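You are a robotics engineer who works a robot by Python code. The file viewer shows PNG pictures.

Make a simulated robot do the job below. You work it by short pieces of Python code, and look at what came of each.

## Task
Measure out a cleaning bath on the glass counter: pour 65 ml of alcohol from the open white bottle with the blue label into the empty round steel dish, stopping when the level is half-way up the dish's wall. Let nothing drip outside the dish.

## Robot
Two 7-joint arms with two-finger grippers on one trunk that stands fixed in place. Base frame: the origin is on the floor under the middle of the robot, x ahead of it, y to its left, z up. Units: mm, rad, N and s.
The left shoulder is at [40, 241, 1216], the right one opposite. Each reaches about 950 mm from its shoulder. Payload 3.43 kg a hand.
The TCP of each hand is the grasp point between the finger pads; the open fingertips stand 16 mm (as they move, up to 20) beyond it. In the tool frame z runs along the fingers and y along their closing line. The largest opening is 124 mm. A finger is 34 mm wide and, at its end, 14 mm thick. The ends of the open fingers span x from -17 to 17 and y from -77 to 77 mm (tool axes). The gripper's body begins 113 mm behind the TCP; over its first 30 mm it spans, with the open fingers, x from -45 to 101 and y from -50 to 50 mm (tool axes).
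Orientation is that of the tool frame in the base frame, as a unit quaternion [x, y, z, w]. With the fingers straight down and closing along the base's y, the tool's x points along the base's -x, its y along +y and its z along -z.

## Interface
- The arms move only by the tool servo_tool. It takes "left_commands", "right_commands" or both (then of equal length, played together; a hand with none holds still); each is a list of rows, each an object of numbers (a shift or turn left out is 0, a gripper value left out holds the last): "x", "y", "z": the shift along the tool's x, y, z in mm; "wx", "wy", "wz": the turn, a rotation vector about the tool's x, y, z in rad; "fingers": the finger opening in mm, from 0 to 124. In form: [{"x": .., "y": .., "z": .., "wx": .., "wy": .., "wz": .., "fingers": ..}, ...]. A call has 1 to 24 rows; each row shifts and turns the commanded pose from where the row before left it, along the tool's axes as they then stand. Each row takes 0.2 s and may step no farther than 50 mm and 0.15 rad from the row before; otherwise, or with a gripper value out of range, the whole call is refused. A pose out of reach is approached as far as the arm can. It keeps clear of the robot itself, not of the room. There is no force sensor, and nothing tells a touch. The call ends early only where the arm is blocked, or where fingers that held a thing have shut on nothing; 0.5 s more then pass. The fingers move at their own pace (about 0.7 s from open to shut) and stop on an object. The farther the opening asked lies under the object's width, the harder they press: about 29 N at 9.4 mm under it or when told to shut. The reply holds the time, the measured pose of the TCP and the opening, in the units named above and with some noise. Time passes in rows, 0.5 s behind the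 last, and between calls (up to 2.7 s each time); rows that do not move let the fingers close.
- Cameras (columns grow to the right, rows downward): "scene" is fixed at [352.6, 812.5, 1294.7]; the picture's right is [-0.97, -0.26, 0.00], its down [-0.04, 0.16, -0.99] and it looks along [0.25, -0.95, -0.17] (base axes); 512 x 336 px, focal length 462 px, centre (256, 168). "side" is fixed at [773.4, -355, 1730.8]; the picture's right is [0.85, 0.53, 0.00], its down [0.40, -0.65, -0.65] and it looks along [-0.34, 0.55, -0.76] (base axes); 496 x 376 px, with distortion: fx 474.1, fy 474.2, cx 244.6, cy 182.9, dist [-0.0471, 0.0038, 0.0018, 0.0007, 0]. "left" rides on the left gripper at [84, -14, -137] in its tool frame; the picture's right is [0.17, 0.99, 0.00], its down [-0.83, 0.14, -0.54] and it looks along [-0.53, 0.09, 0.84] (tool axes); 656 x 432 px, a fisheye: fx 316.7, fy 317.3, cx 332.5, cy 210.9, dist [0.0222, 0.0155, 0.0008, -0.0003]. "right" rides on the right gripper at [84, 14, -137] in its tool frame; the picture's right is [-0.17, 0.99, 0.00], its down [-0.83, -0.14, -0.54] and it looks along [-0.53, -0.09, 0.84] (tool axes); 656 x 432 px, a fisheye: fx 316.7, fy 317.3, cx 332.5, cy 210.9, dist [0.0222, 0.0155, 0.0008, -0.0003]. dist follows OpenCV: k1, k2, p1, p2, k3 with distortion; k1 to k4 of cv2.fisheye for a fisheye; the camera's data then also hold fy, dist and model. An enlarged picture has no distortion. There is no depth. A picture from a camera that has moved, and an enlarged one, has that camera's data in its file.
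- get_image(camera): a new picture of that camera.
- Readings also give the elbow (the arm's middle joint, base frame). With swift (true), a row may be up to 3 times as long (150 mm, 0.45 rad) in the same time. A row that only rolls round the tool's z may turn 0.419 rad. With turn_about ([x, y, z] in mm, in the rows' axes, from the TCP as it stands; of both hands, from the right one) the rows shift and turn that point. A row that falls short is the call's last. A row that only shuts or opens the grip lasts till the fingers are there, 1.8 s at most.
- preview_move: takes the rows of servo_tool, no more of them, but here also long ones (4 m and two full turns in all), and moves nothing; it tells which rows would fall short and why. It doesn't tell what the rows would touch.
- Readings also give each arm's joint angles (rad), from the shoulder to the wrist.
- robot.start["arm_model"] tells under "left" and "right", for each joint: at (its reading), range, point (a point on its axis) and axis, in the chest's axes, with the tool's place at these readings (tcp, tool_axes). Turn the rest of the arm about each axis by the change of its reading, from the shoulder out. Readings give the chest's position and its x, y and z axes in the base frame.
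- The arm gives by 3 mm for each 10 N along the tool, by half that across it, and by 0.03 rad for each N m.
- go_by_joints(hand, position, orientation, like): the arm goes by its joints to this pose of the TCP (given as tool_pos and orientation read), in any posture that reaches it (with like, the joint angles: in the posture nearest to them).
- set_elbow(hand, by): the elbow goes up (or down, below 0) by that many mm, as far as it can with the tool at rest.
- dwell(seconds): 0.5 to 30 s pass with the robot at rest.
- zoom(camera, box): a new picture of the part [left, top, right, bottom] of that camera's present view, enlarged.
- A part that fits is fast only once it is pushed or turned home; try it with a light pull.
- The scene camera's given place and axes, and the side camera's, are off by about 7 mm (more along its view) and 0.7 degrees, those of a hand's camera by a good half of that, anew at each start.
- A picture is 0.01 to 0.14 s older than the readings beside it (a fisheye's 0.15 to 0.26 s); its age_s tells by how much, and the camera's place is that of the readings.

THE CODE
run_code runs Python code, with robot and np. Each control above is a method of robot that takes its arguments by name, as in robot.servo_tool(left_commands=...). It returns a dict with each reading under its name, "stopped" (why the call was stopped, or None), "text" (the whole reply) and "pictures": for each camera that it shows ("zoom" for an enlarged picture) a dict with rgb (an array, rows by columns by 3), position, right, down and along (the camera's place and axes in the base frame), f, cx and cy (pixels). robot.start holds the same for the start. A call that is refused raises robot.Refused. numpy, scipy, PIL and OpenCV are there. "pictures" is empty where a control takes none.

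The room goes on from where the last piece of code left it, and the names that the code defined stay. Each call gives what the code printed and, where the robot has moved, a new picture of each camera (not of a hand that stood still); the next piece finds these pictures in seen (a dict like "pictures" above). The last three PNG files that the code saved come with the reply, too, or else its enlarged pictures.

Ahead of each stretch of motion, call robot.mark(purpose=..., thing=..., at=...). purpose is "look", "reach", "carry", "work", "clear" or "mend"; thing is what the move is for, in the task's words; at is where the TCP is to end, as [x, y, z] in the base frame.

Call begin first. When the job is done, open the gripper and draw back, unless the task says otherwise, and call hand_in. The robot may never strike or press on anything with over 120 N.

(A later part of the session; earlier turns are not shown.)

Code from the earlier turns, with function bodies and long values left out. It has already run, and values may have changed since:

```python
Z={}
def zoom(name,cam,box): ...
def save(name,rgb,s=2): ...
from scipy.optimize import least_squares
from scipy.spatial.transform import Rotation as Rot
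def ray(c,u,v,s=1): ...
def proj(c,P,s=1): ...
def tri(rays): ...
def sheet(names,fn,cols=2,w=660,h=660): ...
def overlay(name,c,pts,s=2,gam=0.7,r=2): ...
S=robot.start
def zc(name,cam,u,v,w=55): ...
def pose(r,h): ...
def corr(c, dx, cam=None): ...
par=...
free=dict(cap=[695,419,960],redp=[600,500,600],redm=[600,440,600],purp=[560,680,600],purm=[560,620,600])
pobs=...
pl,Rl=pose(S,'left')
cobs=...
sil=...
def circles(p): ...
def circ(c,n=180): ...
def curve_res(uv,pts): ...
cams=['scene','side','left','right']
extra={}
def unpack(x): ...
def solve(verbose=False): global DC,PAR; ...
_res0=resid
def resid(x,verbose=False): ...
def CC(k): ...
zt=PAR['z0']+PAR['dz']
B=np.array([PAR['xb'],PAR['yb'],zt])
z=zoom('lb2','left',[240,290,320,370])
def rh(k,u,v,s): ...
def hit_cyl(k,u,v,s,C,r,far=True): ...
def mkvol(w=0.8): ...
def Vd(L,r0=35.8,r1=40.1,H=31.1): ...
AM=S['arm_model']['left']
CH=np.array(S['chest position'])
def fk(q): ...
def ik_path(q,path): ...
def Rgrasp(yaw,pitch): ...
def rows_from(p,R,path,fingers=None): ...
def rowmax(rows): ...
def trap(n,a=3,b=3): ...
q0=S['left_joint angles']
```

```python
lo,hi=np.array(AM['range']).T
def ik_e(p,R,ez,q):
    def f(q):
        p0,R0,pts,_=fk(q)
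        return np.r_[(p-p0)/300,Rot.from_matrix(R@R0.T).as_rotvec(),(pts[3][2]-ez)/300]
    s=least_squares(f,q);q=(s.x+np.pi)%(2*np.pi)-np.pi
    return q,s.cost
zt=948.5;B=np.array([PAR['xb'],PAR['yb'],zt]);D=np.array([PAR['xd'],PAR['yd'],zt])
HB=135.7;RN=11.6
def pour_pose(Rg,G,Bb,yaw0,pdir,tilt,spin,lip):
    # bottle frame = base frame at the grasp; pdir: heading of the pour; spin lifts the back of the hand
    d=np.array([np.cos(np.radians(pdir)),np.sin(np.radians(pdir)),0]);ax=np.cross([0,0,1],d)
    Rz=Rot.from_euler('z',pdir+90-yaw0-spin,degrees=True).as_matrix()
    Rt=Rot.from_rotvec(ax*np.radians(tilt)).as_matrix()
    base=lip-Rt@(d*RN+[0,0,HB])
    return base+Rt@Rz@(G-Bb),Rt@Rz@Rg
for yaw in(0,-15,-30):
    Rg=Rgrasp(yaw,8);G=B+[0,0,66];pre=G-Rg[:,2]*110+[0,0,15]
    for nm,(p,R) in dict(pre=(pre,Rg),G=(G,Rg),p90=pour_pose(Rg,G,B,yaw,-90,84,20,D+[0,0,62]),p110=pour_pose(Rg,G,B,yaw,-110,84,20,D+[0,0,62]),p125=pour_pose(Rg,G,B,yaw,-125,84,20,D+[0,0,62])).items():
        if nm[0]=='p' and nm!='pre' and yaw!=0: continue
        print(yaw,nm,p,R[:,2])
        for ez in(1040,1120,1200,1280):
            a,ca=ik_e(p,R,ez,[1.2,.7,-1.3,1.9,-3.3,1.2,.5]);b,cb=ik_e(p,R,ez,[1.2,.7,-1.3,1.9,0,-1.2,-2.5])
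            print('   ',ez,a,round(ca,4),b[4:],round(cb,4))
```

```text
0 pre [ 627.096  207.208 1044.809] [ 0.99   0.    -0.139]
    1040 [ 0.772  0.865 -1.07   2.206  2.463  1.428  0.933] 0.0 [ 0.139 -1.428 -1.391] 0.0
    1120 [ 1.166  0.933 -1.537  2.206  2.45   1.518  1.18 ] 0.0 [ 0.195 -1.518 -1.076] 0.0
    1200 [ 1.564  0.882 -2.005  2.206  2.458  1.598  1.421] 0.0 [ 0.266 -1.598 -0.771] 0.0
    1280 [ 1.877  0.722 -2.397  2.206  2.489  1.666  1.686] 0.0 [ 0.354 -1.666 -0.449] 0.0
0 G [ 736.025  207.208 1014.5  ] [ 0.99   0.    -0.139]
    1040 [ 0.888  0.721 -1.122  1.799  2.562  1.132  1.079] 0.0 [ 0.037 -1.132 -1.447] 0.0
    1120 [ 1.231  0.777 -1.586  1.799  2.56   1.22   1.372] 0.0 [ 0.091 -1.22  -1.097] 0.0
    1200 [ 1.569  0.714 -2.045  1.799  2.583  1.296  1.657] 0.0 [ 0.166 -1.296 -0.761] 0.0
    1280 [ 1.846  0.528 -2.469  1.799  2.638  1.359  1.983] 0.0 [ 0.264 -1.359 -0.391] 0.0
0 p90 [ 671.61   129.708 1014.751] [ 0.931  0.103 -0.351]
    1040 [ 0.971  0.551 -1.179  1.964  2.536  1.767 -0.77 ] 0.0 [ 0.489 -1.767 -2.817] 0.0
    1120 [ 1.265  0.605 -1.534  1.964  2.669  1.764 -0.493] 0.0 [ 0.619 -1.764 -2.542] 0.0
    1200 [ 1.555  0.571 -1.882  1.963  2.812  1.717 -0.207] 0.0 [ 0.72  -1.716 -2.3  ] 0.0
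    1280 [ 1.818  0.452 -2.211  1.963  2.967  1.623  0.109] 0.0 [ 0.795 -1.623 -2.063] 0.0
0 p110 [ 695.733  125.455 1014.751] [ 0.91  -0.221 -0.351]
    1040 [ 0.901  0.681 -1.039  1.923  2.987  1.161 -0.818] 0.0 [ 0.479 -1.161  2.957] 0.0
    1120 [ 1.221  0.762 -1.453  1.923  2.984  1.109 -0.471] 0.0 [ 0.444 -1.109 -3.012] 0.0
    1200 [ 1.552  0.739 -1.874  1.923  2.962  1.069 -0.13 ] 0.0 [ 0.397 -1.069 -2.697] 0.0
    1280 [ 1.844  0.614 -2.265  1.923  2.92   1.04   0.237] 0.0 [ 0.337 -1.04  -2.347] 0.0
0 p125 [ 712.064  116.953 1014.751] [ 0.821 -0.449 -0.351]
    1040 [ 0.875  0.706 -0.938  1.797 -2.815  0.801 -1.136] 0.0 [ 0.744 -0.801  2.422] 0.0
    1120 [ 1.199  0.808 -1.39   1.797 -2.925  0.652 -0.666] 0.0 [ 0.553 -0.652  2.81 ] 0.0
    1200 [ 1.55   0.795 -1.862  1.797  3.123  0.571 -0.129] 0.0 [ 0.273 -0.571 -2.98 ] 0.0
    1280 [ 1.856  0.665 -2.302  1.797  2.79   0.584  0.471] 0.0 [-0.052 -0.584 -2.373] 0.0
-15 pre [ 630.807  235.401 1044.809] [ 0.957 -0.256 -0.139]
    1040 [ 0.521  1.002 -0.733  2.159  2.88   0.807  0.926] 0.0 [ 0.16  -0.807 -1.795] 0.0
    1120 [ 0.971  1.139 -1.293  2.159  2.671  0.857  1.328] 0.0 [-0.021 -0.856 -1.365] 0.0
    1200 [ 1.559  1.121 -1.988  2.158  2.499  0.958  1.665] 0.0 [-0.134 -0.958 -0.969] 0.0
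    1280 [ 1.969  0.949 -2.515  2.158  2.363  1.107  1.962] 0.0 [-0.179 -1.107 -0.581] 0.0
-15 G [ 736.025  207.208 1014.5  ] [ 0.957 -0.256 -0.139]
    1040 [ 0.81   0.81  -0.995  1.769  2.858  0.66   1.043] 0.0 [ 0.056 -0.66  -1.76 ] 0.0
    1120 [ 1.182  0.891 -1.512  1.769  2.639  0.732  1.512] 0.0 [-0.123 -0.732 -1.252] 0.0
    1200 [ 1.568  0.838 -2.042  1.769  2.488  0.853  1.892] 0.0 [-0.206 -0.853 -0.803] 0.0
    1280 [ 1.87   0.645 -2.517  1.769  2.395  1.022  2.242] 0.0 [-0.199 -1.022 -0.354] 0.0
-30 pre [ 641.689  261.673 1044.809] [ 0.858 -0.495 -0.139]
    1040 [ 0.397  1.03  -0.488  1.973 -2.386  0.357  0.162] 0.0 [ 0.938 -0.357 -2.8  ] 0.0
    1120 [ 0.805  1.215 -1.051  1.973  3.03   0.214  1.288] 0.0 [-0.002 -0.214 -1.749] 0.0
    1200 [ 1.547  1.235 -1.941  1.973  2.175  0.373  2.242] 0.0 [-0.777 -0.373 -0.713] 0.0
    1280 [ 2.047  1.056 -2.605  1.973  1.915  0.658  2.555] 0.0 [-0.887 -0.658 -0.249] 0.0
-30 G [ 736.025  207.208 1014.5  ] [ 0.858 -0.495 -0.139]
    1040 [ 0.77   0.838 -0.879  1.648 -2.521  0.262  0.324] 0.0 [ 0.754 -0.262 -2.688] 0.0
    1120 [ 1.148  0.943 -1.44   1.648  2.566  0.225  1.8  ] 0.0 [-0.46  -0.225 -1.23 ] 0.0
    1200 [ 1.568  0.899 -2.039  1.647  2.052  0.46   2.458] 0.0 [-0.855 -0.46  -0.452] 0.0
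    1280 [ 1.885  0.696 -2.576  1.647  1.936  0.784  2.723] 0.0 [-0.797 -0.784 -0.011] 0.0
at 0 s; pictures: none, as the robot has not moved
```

```python
for yaw,ez in((-5,1200),(-10,1200),(-10,1240)):
    Rg=Rgrasp(yaw,8);G=B+[0,0,66];pre=G-Rg[:,2]*110+[0,0,20]
    qb,c=ik_e(pre,Rg,ez,[1.2,.7,-1.3,1.9,0,-1.2,-2.5]);print(yaw,ez,pre,qb,c)
    for s in np.linspace(0,1,11):
        p,R,pts,_=fk(np.array(q0)*(1-s)+qb*s)
        u=(pre-pl)/np.linalg.norm(pre-pl)
        print('  ',round(s,1),p.round(),R[:,2],R[:,0],pts[5].round(),pts[3].round(),round(np.linalg.norm(np.cross(p-pl,u))))
```

```text
-5 1200 [ 627.51   216.702 1049.809] [ 1.561  0.978 -1.985  2.213  0.139 -1.384 -0.876] 2.793828399609521e-28
   0.0 [ 299.  161. 1240.] [ 0.    -0.002 -1.   ] [-0.983 -0.185  0.   ] [ 299.  162. 1485.] [ 269.  477. 1378.] 2
   0.1 [ 315.  115. 1213.] [-0.054 -0.205 -0.977] [-0.985 -0.152  0.086] [ 328.  165. 1453.] [ 275.  482. 1360.] 54
   0.2 [ 324.   63. 1198.] [-0.122 -0.435 -0.892] [-0.966 -0.156  0.209] [ 354.  170. 1417.] [ 280.  487. 1342.] 107
   0.3 [ 335.   14. 1199.] [-0.162 -0.66  -0.733] [-0.913 -0.182  0.366] [ 375.  176. 1379.] [ 284.  493. 1323.] 156
   0.4 [ 360.  -25. 1211.] [-0.129 -0.844 -0.52 ] [-0.812 -0.211  0.544] [ 392.  182. 1338.] [ 286.  498. 1305.] 195
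   0.5 [ 404.  -44. 1224.] [ 0.002 -0.956 -0.294] [-0.66  -0.222  0.718] [ 404.  190. 1296.] [ 287.  503. 1286.] 223
   0.6 [ 465.  -39. 1226.] [ 0.222 -0.969 -0.11 ] [-0.468 -0.204  0.86 ] [ 410.  198. 1253.] [ 286.  508. 1268.] 232
   0.7 [ 531.   -7. 1208.] [ 0.488 -0.873 -0.007] [-0.265 -0.156  0.951] [ 412.  207. 1210.] [ 284.  513. 1250.] 217
   0.8 [ 589.   52. 1167.] [ 0.738 -0.674  0.002] [-0.086 -0.091  0.992] [ 408.  217. 1167.] [ 280.  518. 1233.] 172
   0.9 [ 624.  130. 1110.] [ 0.915 -0.398 -0.058] [ 0.049 -0.033  0.998] [ 400.  227. 1125.] [ 274.  523. 1216.] 96
   1.0 [ 628.  217. 1050.] [ 0.986 -0.086 -0.139] [ 0.139 -0.012  0.99 ] [ 386.  238. 1084.] [ 268.  528. 1200.] 0
-10 1200 [ 628.751  226.124 1049.809] [ 1.559  1.059 -1.979  2.197  0.011 -1.168 -0.946] 9.298747409741623e-28
   0.0 [ 299.  161. 1240.] [ 0.    -0.002 -1.   ] [-0.983 -0.185  0.   ] [ 299.  162. 1485.] [ 269.  477. 1378.] 2
   0.1 [ 316.  121. 1213.] [-0.052 -0.196 -0.979] [-0.983 -0.164  0.085] [ 329.  169. 1453.] [ 274.  484. 1359.] 49
   0.2 [ 328.   75. 1197.] [-0.113 -0.415 -0.903] [-0.964 -0.176  0.202] [ 355.  176. 1418.] [ 277.  492. 1340.] 98
   0.3 [ 341.   30. 1194.] [-0.148 -0.632 -0.761] [-0.914 -0.207  0.35 ] [ 378.  185. 1380.] [ 279.  499. 1321.] 142
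   0.4 [ 366.   -5. 1201.] [-0.119 -0.815 -0.567] [-0.82  -0.241  0.519] [ 395.  195. 1340.] [ 278.  506. 1302.] 178
   0.5 [ 407.  -23. 1211.] [-0.003 -0.935 -0.355] [-0.679 -0.259  0.687] [ 408.  206. 1298.] [ 277.  513. 1283.] 203
   0.6 [ 462.  -19. 1213.] [ 0.195 -0.966 -0.172] [-0.498 -0.248  0.831] [ 415.  217. 1255.] [ 273.  520. 1265.] 213
   0.7 [ 525.   10. 1198.] [ 0.443 -0.895 -0.055] [-0.3   -0.206  0.932] [ 417.  229. 1211.] [ 268.  527. 1247.] 201
   0.8 [ 582.   65. 1162.] [ 0.689 -0.724 -0.022] [-0.115 -0.14   0.983] [ 413.  242. 1168.] [ 261.  533. 1231.] 161
   0.9 [ 620.  139. 1110.] [ 0.879 -0.472 -0.062] [ 0.033 -0.071  0.997] [ 404.  255. 1125.] [ 253.  539. 1215.] 92
   1.0 [ 629.  226. 1050.] [ 0.975 -0.172 -0.139] [ 0.137 -0.024  0.99 ] [ 390.  268. 1084.] [ 244.  546. 1200.] 0
-10 1240 [ 628.751  226.124 1049.809] [ 1.772  0.992 -2.241  2.197  0.005 -1.222 -0.772] 3.088762116702708e-23
   0.0 [ 299.  161. 1240.] [ 0.    -0.002 -1.   ] [-0.983 -0.185  0.   ] [ 299.  162. 1485.] [ 269.  477. 1378.] 2
   0.1 [ 318.  121. 1212.] [-0.045 -0.18  -0.983] [-0.98  -0.184  0.079] [ 329.  165. 1453.] [ 272.  482. 1364.] 49
   0.2 [ 330.   75. 1192.] [-0.101 -0.388 -0.916] [-0.956 -0.216  0.197] [ 355.  170. 1417.] [ 275.  488. 1350.] 99
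   0.3 [ 345.   31. 1185.] [-0.132 -0.599 -0.79 ] [-0.898 -0.266  0.351] [ 377.  178. 1379.] [ 277.  494. 1336.] 144
   0.4 [ 370.   -5. 1187.] [-0.101 -0.782 -0.615] [-0.79  -0.313  0.528] [ 395.  187. 1338.] [ 278.  499. 1322.] 180
   0.5 [ 410.  -25. 1192.] [ 0.013 -0.906 -0.423] [-0.629 -0.336  0.701] [ 407.  197. 1296.] [ 277.  505. 1307.] 205
   0.6 [ 465.  -22. 1191.] [ 0.207 -0.945 -0.252] [-0.43  -0.319  0.844] [ 414.  209. 1253.] [ 276.  511. 1293.] 214
   0.7 [ 527.    6. 1176.] [ 0.45  -0.883 -0.137] [-0.225 -0.26   0.939] [ 416.  223. 1209.] [ 274.  517. 1279.] 201
   0.8 [ 582.   61. 1144.] [ 0.69  -0.717 -0.092] [-0.048 -0.172  0.984] [ 413.  237. 1166.] [ 270.  522. 1266.] 159
   0.9 [ 619.  138. 1099.] [ 0.877 -0.469 -0.104] [ 0.074 -0.082  0.994] [ 404.  252. 1124.] [ 265.  528. 1253.] 90
   1.0 [ 629.  226. 1050.] [ 0.975 -0.172 -0.139] [ 0.137 -0.024  0.99 ] [ 390.  268. 1084.] [ 260.  534. 1240.] 0
at 0 s; pictures: none, as the robot has not moved
```

```python
YAW=-15;Rg=Rgrasp(YAW,7);G=B+[0,0,66];pre=G-Rg[:,2]*110+[0,0,20]
qb,c=ik_e(pre,Rg,1200,[1.2,.7,-1.3,1.9,0,-1.2,-2.5]);print(pre,qb,c)
robot.mark(purpose='reach',thing='white bottle with the blue label',at=[float(v) for v in G])
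r=robot.go_by_joints(hand='left',position=[float(v) for v in pre],orientation=[float(v) for v in Rot.from_matrix(Rg).as_quat()],like=[float(v) for v in qb])
print(r['text'])
```

```text
[ 630.565  235.466 1047.906] [ 1.56   1.121 -1.992  2.16  -0.159 -0.967 -0.947] 6.194731056125874e-22
clock: 4.8
left_tool_pos: [630.2, 235.8, 1048.9]
left_orientation: [0.744, -0.097, 0.656, 0.087]
left_finger_gap: 124.0
left_joint angles: [1.532, 1.124, -1.963, 2.161, -0.155, -0.969, -0.958]
left_elbow: [223.3, 558.5, 1196.2]
right_tool_pos: [326.8, -95.0, 1316.7]
right_orientation: [-0.092, 0.996, 0.001, 0.0]
right_finger_gap: 123.9
right_joint angles: [2.353, 0.545, -1.449, 1.841, -1.62, 2.337, -2.73]
right_elbow: [271.5, -403.1, 1450.2]
chest position: [-0.3, -0.8, 1214.8]
chest axes: [[1.0, 0.0, 0.0], [0.0, 1.0, 0.0], [0.0, 0.0, 1.0]]
at 5 s; pictures: scene, left, side
```

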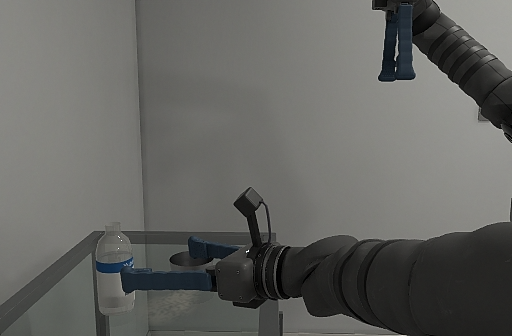

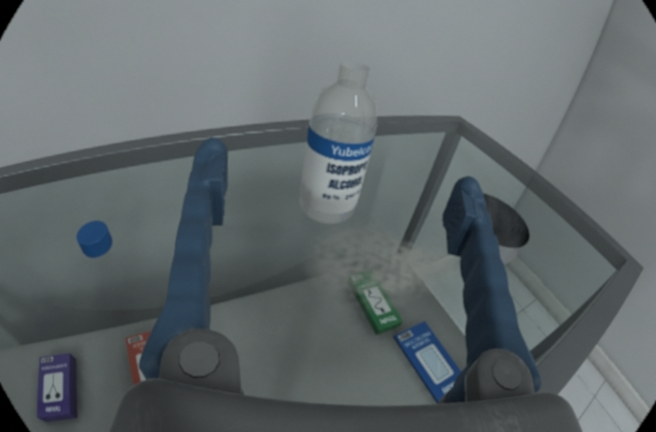

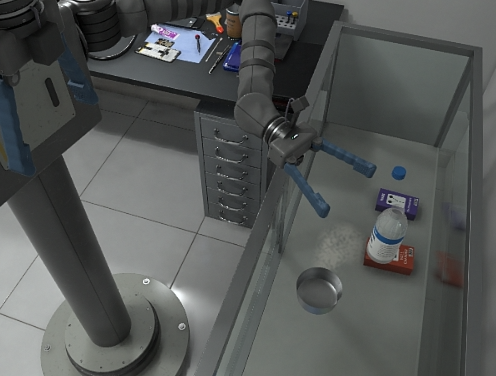

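```python
r1=r;p1,R1=pose(r,'left')
def zv(name,cam,box,view=None):
    z=zoom(name,cam,box);z['cam']=cam;z['view']=view;return z
cs=circles(PAR)
pts=np.concatenate([circ(cs[k],16) for k in cs])
zv('mb','left',[250,50,430,230],'v1');overlay('mb',CC('mb'),pts)
zv('m1','left',[420,76,500,156],'v1');zv('m2','left',[576,226,656,306],'v1');zv('m3','left',[54,198,134,278],'v1');zv('m4','left',[450,185,540,275],'v1')
sheet(['m1','m2','m3','m4'],'shm')
fp=[p1+R1@np.array([x,y,16.]) for x in(-17,17) for y in(-77,-62,62,77)]
zv('df2','side',[255,120,415,240]);overlay('df2',CC('df2'),fp)
```

```text
mb {'f': 1031.8, 'cx': 299.0, 'cy': 589.5, 'rgb': (656, 656, 3)}
m1 {'f': 1978.9, 'cx': -565.1, 'cy': 995.3, 'rgb': (656, 656, 3)}
m2 {'f': 1041.3, 'cx': -981.4, 'cy': 57.3, 'rgb': (656, 656, 3)}
m3 {'f': 1414.6, 'cx': 1666.4, 'cy': 165.4, 'rgb': (656, 656, 3)}
m4 {'f': 1731.5, 'cx': -672.4, 'cy': 204.8, 'rgb': (656, 656, 3)}
df2 {'f': 1459.1, 'cx': -32.1, 'cy': 196.9, 'rgb': (375, 496, 3)}
at 5 s; pictures: mb.png, shm.png, df2.png
```

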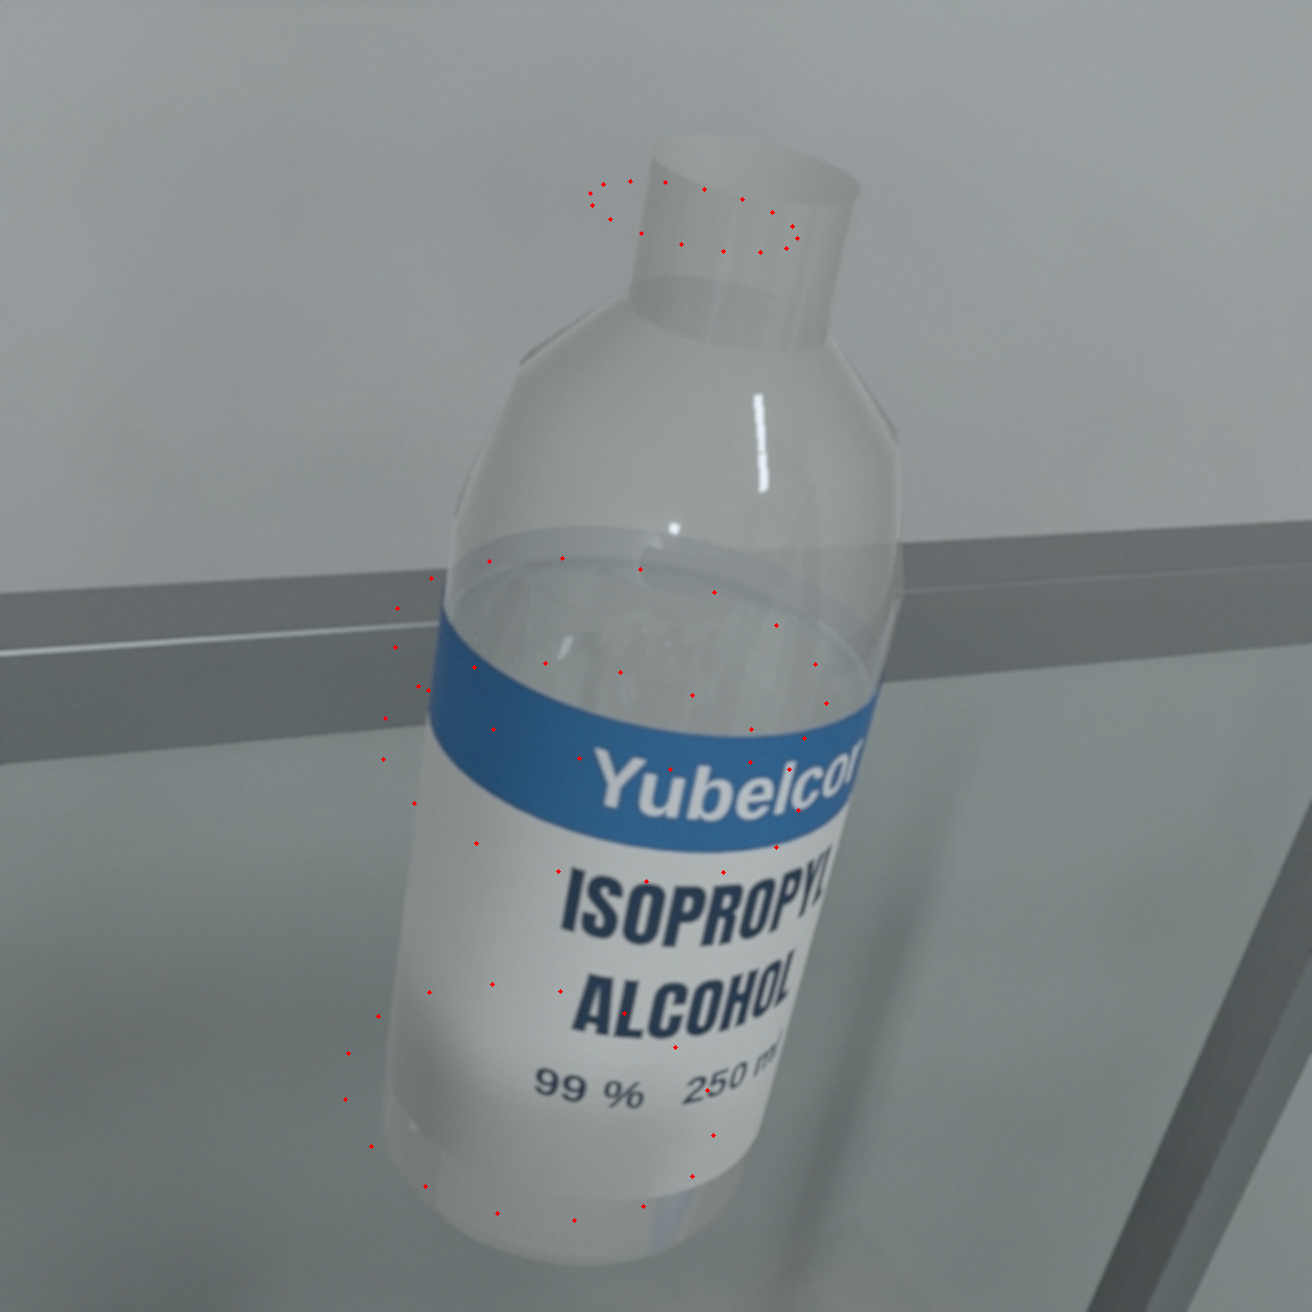

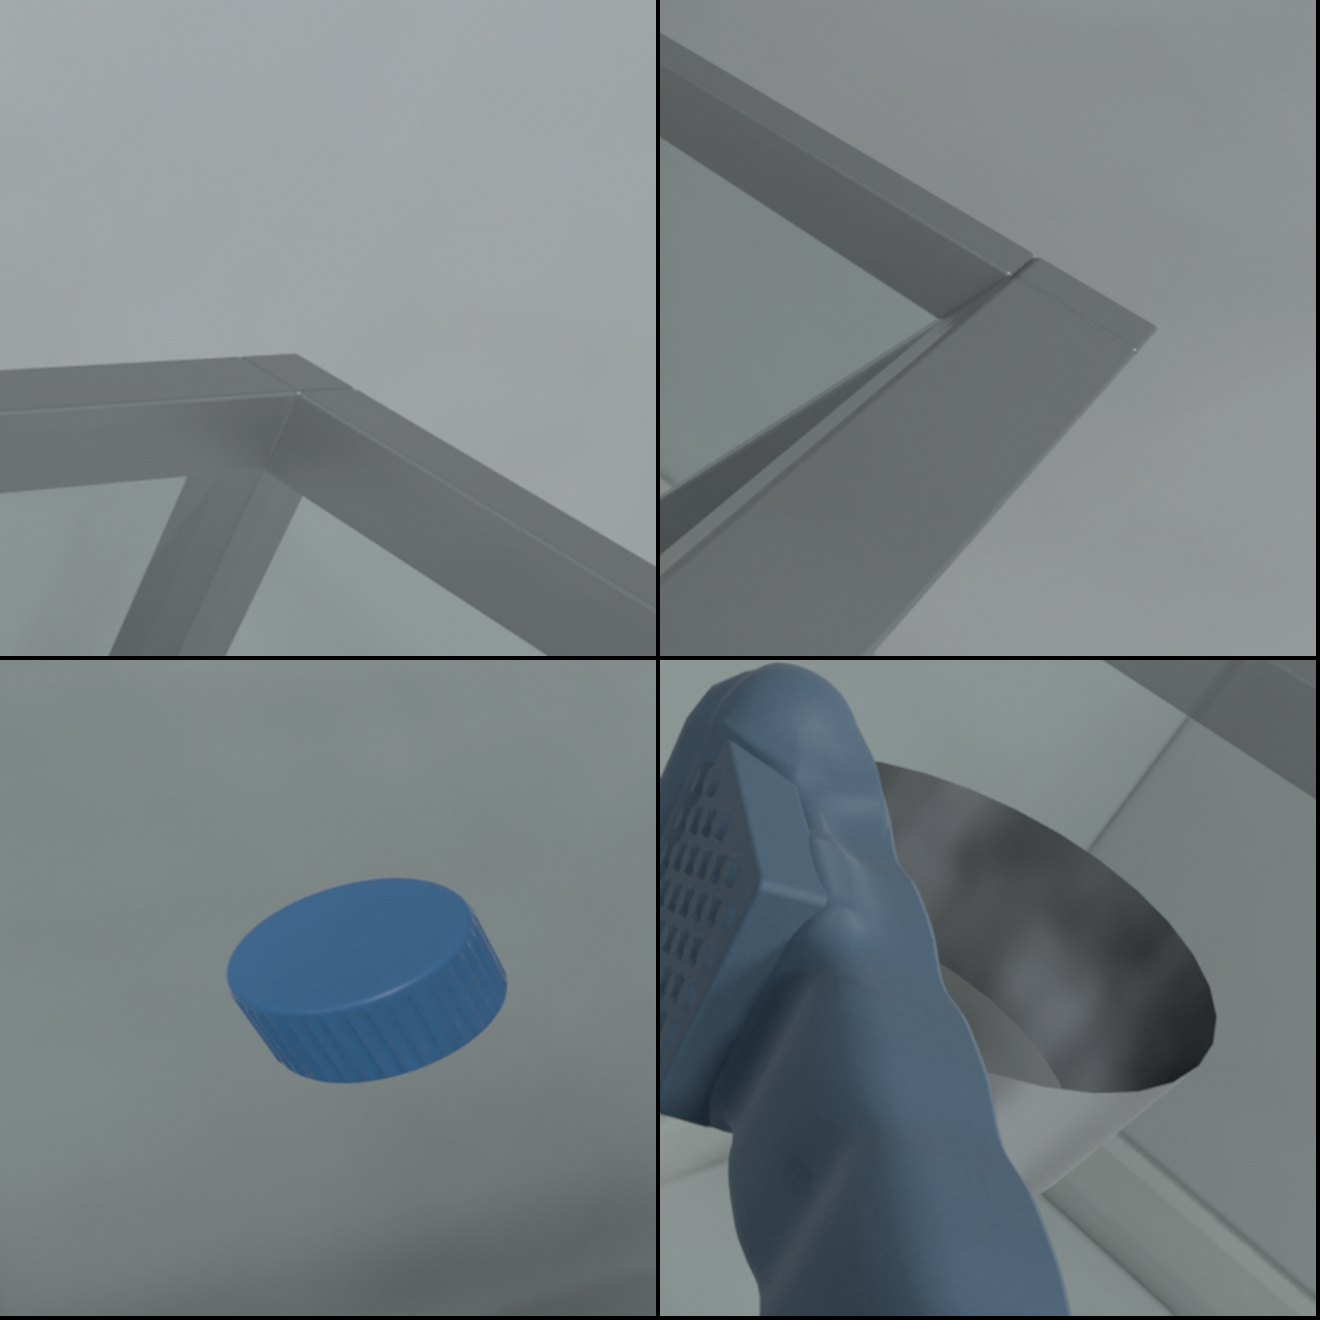

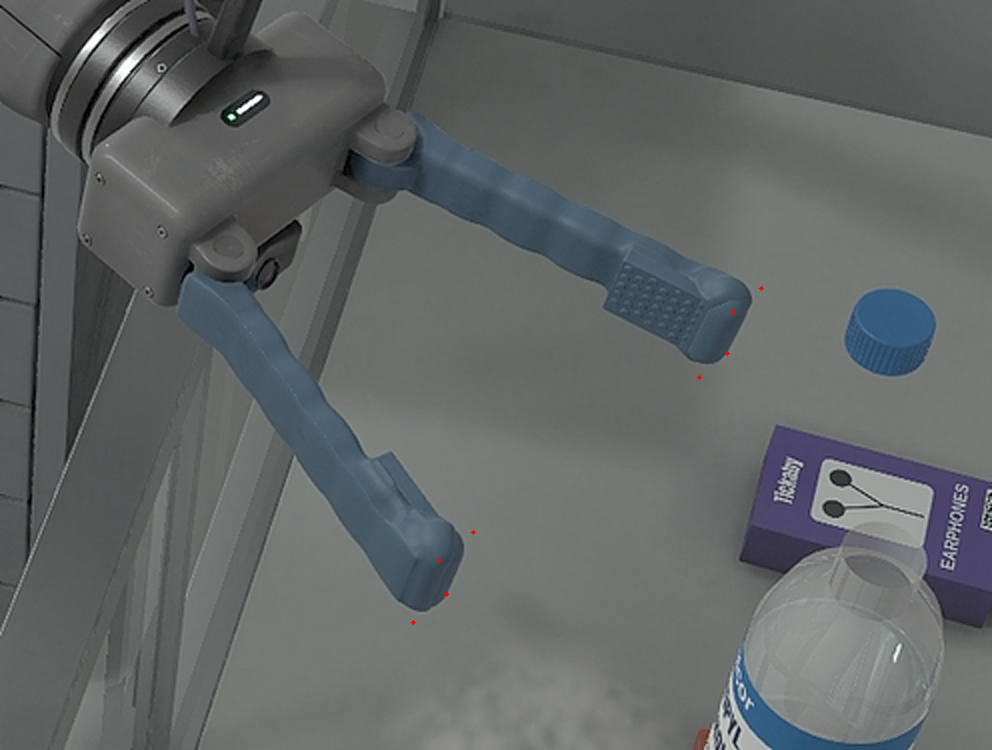

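```python
zv('n1','left',[159,320,239,400],'v1');zv('n2','left',[467,334,547,414],'v1');zv('n3','left',[160,130,260,230],'v1');zv('n4','left',[420,165,520,265],'v1')
sheet(['n1','n2','n3','n4'],'shn')
zv('sf2','scene',[110,215,270,320]);overlay('sf2',CC('sf2'),fp)
```

```text
n1 {'f': 1723.4, 'cx': 1192.1, 'cy': -633.1, 'rgb': (656, 656, 3)}
n2 {'f': 1446.6, 'cx': -684.6, 'cy': -618.4, 'rgb': (656, 656, 3)}
n3 {'f': 1723.4, 'cx': 1057.0, 'cy': 518.0, 'rgb': (656, 656, 3)}
n4 {'f': 1689.7, 'cx': -478.0, 'cy': 302.6, 'rgb': (656, 656, 3)}
sf2 {'f': 1477.0, 'cx': 467.2, 'cy': -150.4, 'rgb': (336, 512, 3)}
at 5 s; pictures: shn.png, sf2.png
```

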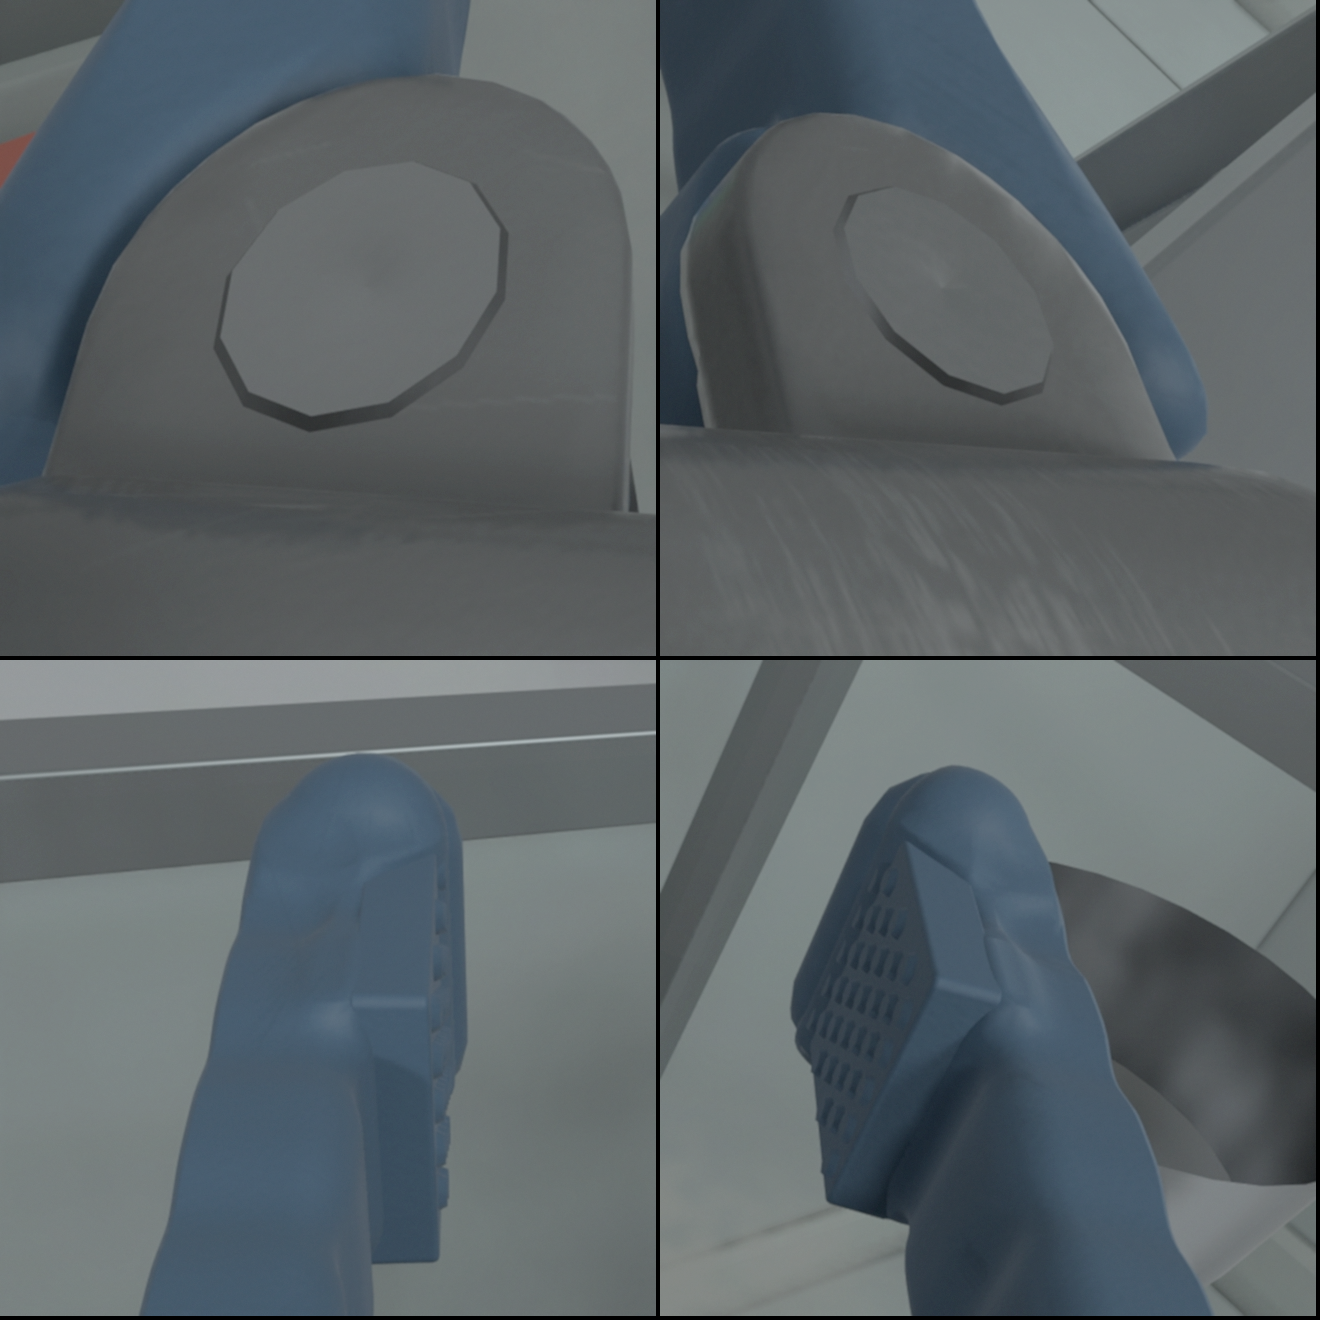

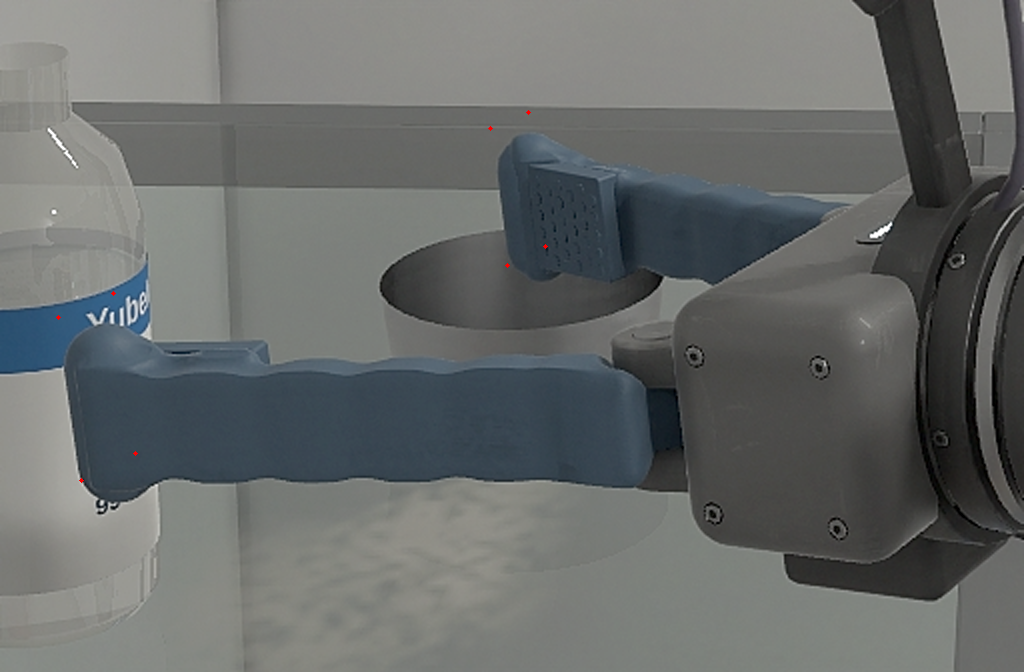

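```python
free.update(t_h=[14,32,-105],t_p=[12,55,-25])
tobs=[('t_h',1,-1,'n1',362,283,1,1,4),('t_h',1,1,'n2',286,286,1,1,4),('t_h',1,-1,'df2',387,130,2,1,1),('t_h',1,1,'df2',227,247,2,1,1),('t_h',1,-1,'sf2',652,332,2,1,1.5),
('t_p',1,-1,'n3',427,341,1,1,3),('t_p',1,1,'n4',276,325,1,1,3),('t_p',1,-1,'df2',622,258,2,1,1),('t_p',1,1,'df2',391,452,2,1,1),('t_p',1,1,'sf2',601,177,2,1,1),('t_p',1,-1,'sf2',266,342,2,1,1),
('t_p',-1,-1,'n3',439,601,1,1,3),('t_p',-1,1,'n4',167,540,1,1,3),('t_p',-1,-1,'df2',604,308,2,1,1),('t_p',-1,1,'sf2',611,279,2,1,1),
('t_p',-1,-1,'sf',394,376,2,0,2),('t_p',1,-1,'sf',515,378,2,0,2)]
TP={0:(pl,Rl),1:(p1,R1)}
pobs+=[('FR','m1',297,353,1),('NR','m2',497,328,1),('cap','m3',351,283,1)]
cobs+=[('lip','mb',[(652,155),(700,133),(790,148),(861,189),(820,204),(720,190)]),
('h2','mb',[(480,660),(600,717),(750,737),(840,720),(590,526),(700,540)]),
('h3','mb',[(470,773),(570,828),(700,853),(800,838)]),('h1','mb',[(700,1189),(745,1155)]),
('rim','m4',[(2*(u-660),2*(v-660)) for u,v in[(880,762),(1000,803),(1090,852),(1180,935),(1217,1020),(1180,1078),(1100,1093),(1000,1075)]]),
('floor','m4',[(2*(u-660),2*(v-660)) for u,v in[(960,978),(1020,1030),(1055,1078)]])]
sil+=[('mb',437,660),('mb',405,920),('mb',866,740),('mb',790,1020)]
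extra['v1']=1;extra['v0']=1
for k in Z:
    if k[0]=='l': Z[k]['view']='v0'
    if k[0]=='n': Z[k]['view']=None
_res1=resid
def resid(x,verbose=False):
    p,f,d=unpack(x);r=[]
    for n,sx,sy,k,u,v,s,t,sg in tobs:
        P_=TP[t][0]+TP[t][1]@(f[n]*[sx,sy,1])
        e=(proj(corr(Z[k],d[Z[k]['cam']]),P_)[0]-np.array([u,v])/s)/sg;r+=list(e)
        if verbose:print(n,k,e)
    return np.r_[_res1(x,verbose),r]
solve(True)
for k in('mb','n1','n2','n3','n4'): print(Z[k]['position'],R1.T@(Z[k]['position']-p1),R1.T@Z[k]['along'])
```

```text
t_h n1 [-0.06  -0.026]
t_h n2 [-0.393  0.183]
t_h df2 [ 2.131 -1.588]
t_h df2 [0.199 0.079]
t_h sf2 [0.646 0.008]
t_p n3 [0.184 0.367]
t_p n4 [-0.084 -0.953]
t_p df2 [0.941 1.118]
t_p df2 [-0.795 -0.796]
t_p sf2 [-1.19   0.715]
t_p sf2 [-0.216 -1.011]
t_p n3 [-0.508 -0.655]
t_p n4 [0.545 0.277]
t_p df2 [-0.729 -0.363]
t_p sf2 [0.146 0.399]
t_p sf [ 1.075 -0.694]
t_p sf [ 0.181 -1.113]
NR l1 [-1.518 -0.404]
NR r1 [0.397 0.11 ]
NR sc [-0.025 -0.313]
FR l2 [ 0.668 -0.327]
FR r2 [-0.002  0.664]
FR sc [ 1.216 -0.071]
NL l3 [0.626 0.836]
NL d1 [0.44  0.362]
FL l4 [-0.686 -0.625]
FL d1 [-0.669  0.612]
cap r3 [0.577 0.348]
cap l5 [ 0.093 -0.303]
cap d1 [ 0.344 -0.032]
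redp r3 [ 0.295 -1.102]
redp l5 [-0.547  0.371]
redp db [ 0.219 -0.078]
redm l5 [0.174 0.222]
redm db [-0.155  0.17 ]
purp r3 [-0.365 -0.798]
purp l5 [0.388 1.274]
purp db [-0.222  0.266]
purm r3 [-0.183  1.156]
purm l5 [-0.12  -1.785]
purm db [ 0.292 -0.609]
mouth sb [ 0.161 -0.053]
mouth db [-0.348 -0.164]
mouth lb [0.007 1.854]
FR m1 [-0.375  0.237]
NR m2 [-0.137  0.041]
cap m3 [0.148 0.043]
finger sf [-0.607  0.554]
finger sf [-0.493  0.297]
finger sf [0.077 1.701]
finger df [-0.045 -0.589]
finger df [ 0.221 -0.232]
finger df [-0.394  1.538]
finger df [-0.697  1.44 ]
rim sd [-0.677 -1.052 -0.083  0.061 -0.193 -0.779 -2.371  0.537  0.869  0.937  0.324 -0.151 -0.624]
base sd [-0.656 -0.842 -0.803 -0.803 -0.779]
rim dd [-0.224  0.485  0.194  0.074  0.199  0.311  0.264  0.17  -0.822  0.501  1.366 -0.162 -0.427]
floor dd [0.141 0.308 0.684 0.178 0.315 0.513]
base dd [ 1.23   0.45  -0.143  0.69 ]
rim rd [ 0.342  0.242 -0.115 -1.469 -0.668  0.673 -0.074 -0.148]
floor rd [0.282 0.814 1.392 0.734]
base rd [ 0.055  0.136 -0.216]
h2 sb [ 0.623  0.127 -0.383 -0.574]
h3 sb [ 8.564 -2.316 -3.75   4.641]
h1 sb [ 0.314 -0.084 -0.449 -1.162]
h2 db [ 2.073  1.551  0.341 -0.16 ]
h3 db [-17.23  -25.587 -22.659  -6.923]
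h1 db [ 0.661  0.683  0.011 -1.102]
h2 lb [-0.12   0.176  0.398]
h3 lb [ -4.51  -23.555 -10.457]
h1 lb [ 0.099 -0.277 -0.755]
lip sb [ 0.478  0.202 -0.1    0.054]
lip db [-0.189 -0.018  0.035  0.283]
lip mb [ 0.073  0.581  0.468 -0.598 -0.347  0.308]
h2 mb [ 1.116  0.189 -0.312 -0.363  0.961  0.915]
h3 mb [  0.278 -29.331 -26.529   3.515]
h1 mb [0.85  0.387]
rim m4 [-0.193 -0.899  1.057  0.793  0.891 -0.525 -0.359 -0.77 ]
floor m4 [-1.544 -1.306 -1.133]
sil sb 0.31
sil sb 1.13
sil sb 0.24
sil sb 0.35
sil db 0.05
sil db -0.14
sil db 1.41
sil db 1.06
sil lb 1.28
sil lb -0.13
sil rd -1.24
sil mb -0.38
sil mb -0.46
sil mb 0.16
sil mb 0.66
{'z0': (951.06, 0.7), 'cx': (576.64, 0.72), 'cy': (-235.73, 0.99), 'yaw': (0.22, 0.0), 'W': (436.67, 0.95), 'L': (1194.37, 2.62), 'xd': (668.98, 0.58), 'yd': (58.83, 0.47), 'Rr': (39.84, 0.1), 'H': (32.57, 0.28), 'Rb': (35.39, 0.29), 'Rf': (35.56, 0.24), 'xb': (732.71, 0.62), 'yb': (205.29, 0.42), 'R': (27.04, 0.11), 'h1': (12.13, 0.42), 'h2': (82.21, 0.37), 'h3': (48.33, 0.55), 'rn': (11.41, 0.14), 'Hb': (134.31, 0.39), 'dz': (2.4, 0.54)}
{'cap': array([694.311, 413.183, 966.926]), 'redp': array([794.244, 528.369, 593.96 ]), 'redm': array([813.88 , 458.822, 593.725]), 'purp': array([748.974, 713.804, 590.642]), 'purm': array([762.441, 648.786, 587.238]), 't_h': array([  13.538,   38.38 , -105.647]), 't_p': array([ 12.066,  55.701, -23.318])}
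{'scene': array([ 0.834,  5.237, 15.176, -0.001,  0.003, -0.   ]), 'side': array([-3.781, -2.14 , 13.816,  0.004,  0.007,  0.005]), 'left': array([-5.909,  3.864,  0.462, -0.013,  0.002,  0.006]), 'right': array([ 2.271,  1.796, -0.872, -0.004,  0.   , -0.004]), 'v1': array([-0.031,  0.136,  0.811, -0.   , -0.001,  0.   ]), 'v0': array([ 0.28 ,  0.377, -0.702, -0.001,  0.002,  0.   ])}
326.44363899197793
[ 511.7  282.1 1148.5] [  83.054  -13.907 -137.894] [-0.527  0.089  0.845]
[ 511.7  282.1 1148.5] [  83.054  -13.907 -137.894] [-0.527  0.089  0.845]
[ 511.7  282.1 1148.5] [  83.054  -13.907 -137.894] [-0.527  0.089  0.845]
[ 511.7  282.1 1148.5] [  83.054  -13.907 -137.894] [-0.527  0.089  0.845]
[ 511.7  282.1 1148.5] [  83.054  -13.907 -137.894] [-0.527  0.089  0.845]
at 5 s; pictures: none, as the robot has not moved
```

```python
print(Rl.T@(Z['lb']['position']-pl),Rl.T@Z['lb']['along'],Rl.T@Z['lb']['right'])
for i in range(4):
    g=robot.get_image(camera='left');c=g['pictures']['left'];print(c['position'],c['along'],c['right'],[k for k in g if k!='pictures'])
print(g['text'])
print(seen['left']['position'],seen['left']['along'])
par.update({k:float(v) for k,v in PAR.items()});par['h3']=67
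def solve(verbose=False):
    global PAR,DC,FF
    x0=np.concatenate([list(par.values())]+[free[k] for k in free]+[DC.get(k,np.zeros(6))*[1,1,1,1e3,1e3,1e3] for k in cams+list(extra)]).astype(float)
    so=least_squares(resid,x0,x_scale='jac')
    so=least_squares(resid,so.x,x_scale='jac',loss='soft_l1',f_scale=1.5)
    PAR,FF,DC=unpack(so.x)
    sd=np.sqrt(np.diag(np.linalg.inv(so.jac.T@so.jac)))
    resid(so.x,verbose)
    print({k:(round(v,2),round(s,2)) for (k,v),s in zip(((k,float(v)) for k,v in PAR.items()),map(float,sd))});print(FF);print(DC);print(so.cost)
solve()
```

```text
[  83.625  -15.15  -135.555] [-0.53   0.089  0.844] [ 0.165  0.986 -0.   ]
[ 511.7  282.1 1148.5] [ 0.723 -0.287 -0.629] [-0.235 -0.958  0.167] ['stopped', 'text', 'taken']
[ 511.7  282.1 1148.5] [ 0.723 -0.287 -0.629] [-0.235 -0.958  0.167] ['stopped', 'text', 'taken']
[ 511.7  282.1 1148.5] [ 0.723 -0.287 -0.629] [-0.235 -0.958  0.167] ['stopped', 'text', 'taken']
[ 511.7  282.1 1148.5] [ 0.723 -0.287 -0.629] [-0.235 -0.958  0.167] ['stopped', 'text', 'taken']
taken
[ 511.7  282.1 1148.5] [ 0.723 -0.287 -0.629]
{'z0': (950.94, 0.7), 'cx': (576.58, 0.71), 'cy': (-235.82, 0.99), 'yaw': (0.22, 0.0), 'W': (436.73, 0.95), 'L': (1194.48, 2.62), 'xd': (668.97, 0.57), 'yd': (58.82, 0.47), 'Rr': (39.86, 0.1), 'H': (32.55, 0.28), 'Rb': (35.4, 0.29), 'Rf': (35.56, 0.24), 'xb': (732.87, 0.61), 'yb': (205.15, 0.41), 'R': (27.22, 0.1), 'h1': (12.29, 0.41), 'h2': (82.19, 0.37), 'h3': (67.12, 0.38), 'rn': (11.42, 0.14), 'Hb': (134.25, 0.39), 'dz': (2.47, 0.54)}
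{'cap': array([694.326, 413.204, 966.775]), 'redp': array([794.079, 528.186, 594.04 ]), 'redm': array([813.705, 458.662, 593.78 ]), 'purp': array([748.834, 713.568, 590.772]), 'purm': array([762.291, 648.561, 587.366]), 't_h': array([  13.563,   38.365, -105.614]), 't_p': array([ 12.07 ,  55.703, -23.268])}
{'scene': array([ 0.678,  4.994, 15.169, -0.001,  0.003,  0.   ]), 'side': array([-3.424, -1.932, 13.67 ,  0.004,  0.006,  0.006]), 'left': array([-5.903,  3.844,  0.502, -0.013,  0.002,  0.006]), 'right': array([ 2.283,  1.81 , -0.927, -0.004,  0.   , -0.004]), 'v1': array([-0.001,  0.229,  0.78 , -0.   , -0.001,  0.   ]), 'v0': array([ 0.222,  0.343, -0.706, -0.001,  0.002,  0.   ])}
70.51362198505528
at 5 s; pictures: none, as the robot has not moved
```

```python
zt=952.0;B=np.array([PAR['xb'],PAR['yb'],zt]);D=np.array([PAR['xd'],PAR['yd'],zt])
HB=PAR['z0']+PAR['dz']+PAR['Hb']-zt;RN=11.4
G=B+[0,0,66]+Rg[:,2]*7
ss=trap(7,2,3)
path=[(p1+(G-p1)*np.array([s,s,1-(1-s)**2]),Rot.from_rotvec(Rot.from_matrix(Rg@R1.T).as_rotvec()*s).as_matrix()@R1) for s in ss]
rows=rows_from(p1,R1,path,[124,116,108,100,92,84,76])+[{'fingers':46.}]
print(G,HB,rowmax(rows[:-1]),robot.preview_move(left_commands=rows)['text'])
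robot.mark(purpose='reach',thing='white bottle with the blue label',at=[float(v) for v in G])
r=robot.servo_tool(left_commands=rows);print(r['text'])
r2=r;p2,R2=pose(r,'left')
```

```text
[ 739.581  203.351 1017.147] 135.66327153110387 (np.float64(27.04338737953593), np.float64(0.00085098138646412)) every row is in reach
clock: 7.3
left_tool_pos: [738.8, 203.6, 1016.5]
left_orientation: [0.741, -0.098, 0.658, 0.088]
left_finger_gap: 49.2
left_joint angles: [1.473, 0.848, -1.92, 1.754, -0.229, -0.831, -0.873]
left_elbow: [303.5, 495.4, 1178.2]
right_tool_pos: [326.8, -95.0, 1316.7]
right_orientation: [-0.092, 0.996, 0.001, 0.0]
right_finger_gap: 123.9
right_joint angles: [2.353, 0.545, -1.449, 1.841, -1.62, 2.337, -2.73]
right_elbow: [271.5, -403.1, 1450.2]
left joints allow a turn about the tool's z of: [2.618, -6.283]
chest position: [-0.3, -0.8, 1214.8]
chest axes: [[1.0, 0.0, 0.0], [0.0, 1.0, 0.0], [0.0, 0.0, 1.0]]
at 7 s; pictures: scene, left, side
```

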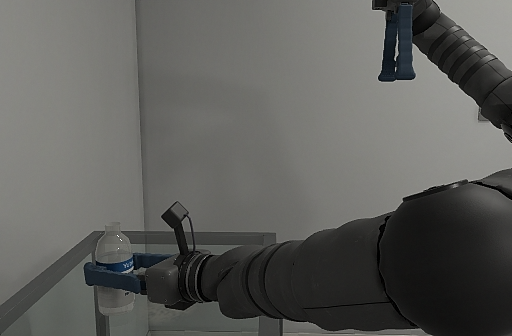

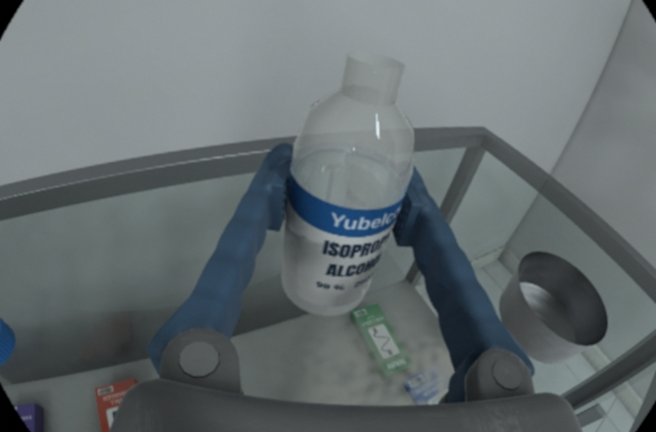

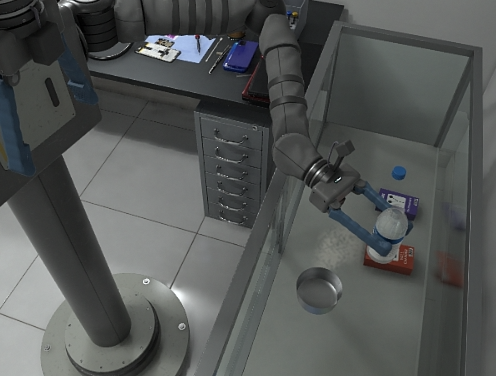

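```python
cs=circles(PAR)
pts=np.concatenate([circ(cs[k],24) for k in cs])
zv('gb','left',[210,35,490,325]);overlay('gb',CC('gb'),pts)
zv('gs','scene',[45,215,195,320]);overlay('gs',CC('gs'),pts)
zv('gd','side',[340,197,436,270]);overlay('gd',CC('gd'),pts)
zv('gdish','left',[480,235,630,375])
print(R2.T@(Z['gb']['position']-p2),R2.T@Z['gb']['along'])
```

```text
gb {'f': 609.0, 'cx': 282.1, 'cy': 407.7, 'rgb': (656, 656, 3)}
gs {'f': 1477.0, 'cx': 691.2, 'cy': -150.4, 'rgb': (336, 512, 3)}
gd {'f': 2416.3, 'cx': -487.1, 'cy': -71.6, 'rgb': (375, 496, 3)}
gdish {'f': 685.5, 'cx': -343.2, 'cy': 24.8, 'rgb': (656, 656, 3)}
[  83.896  -14.243 -136.477] [-0.532  0.091  0.842]
at 7 s; pictures: gb.png, gs.png, gd.png
```

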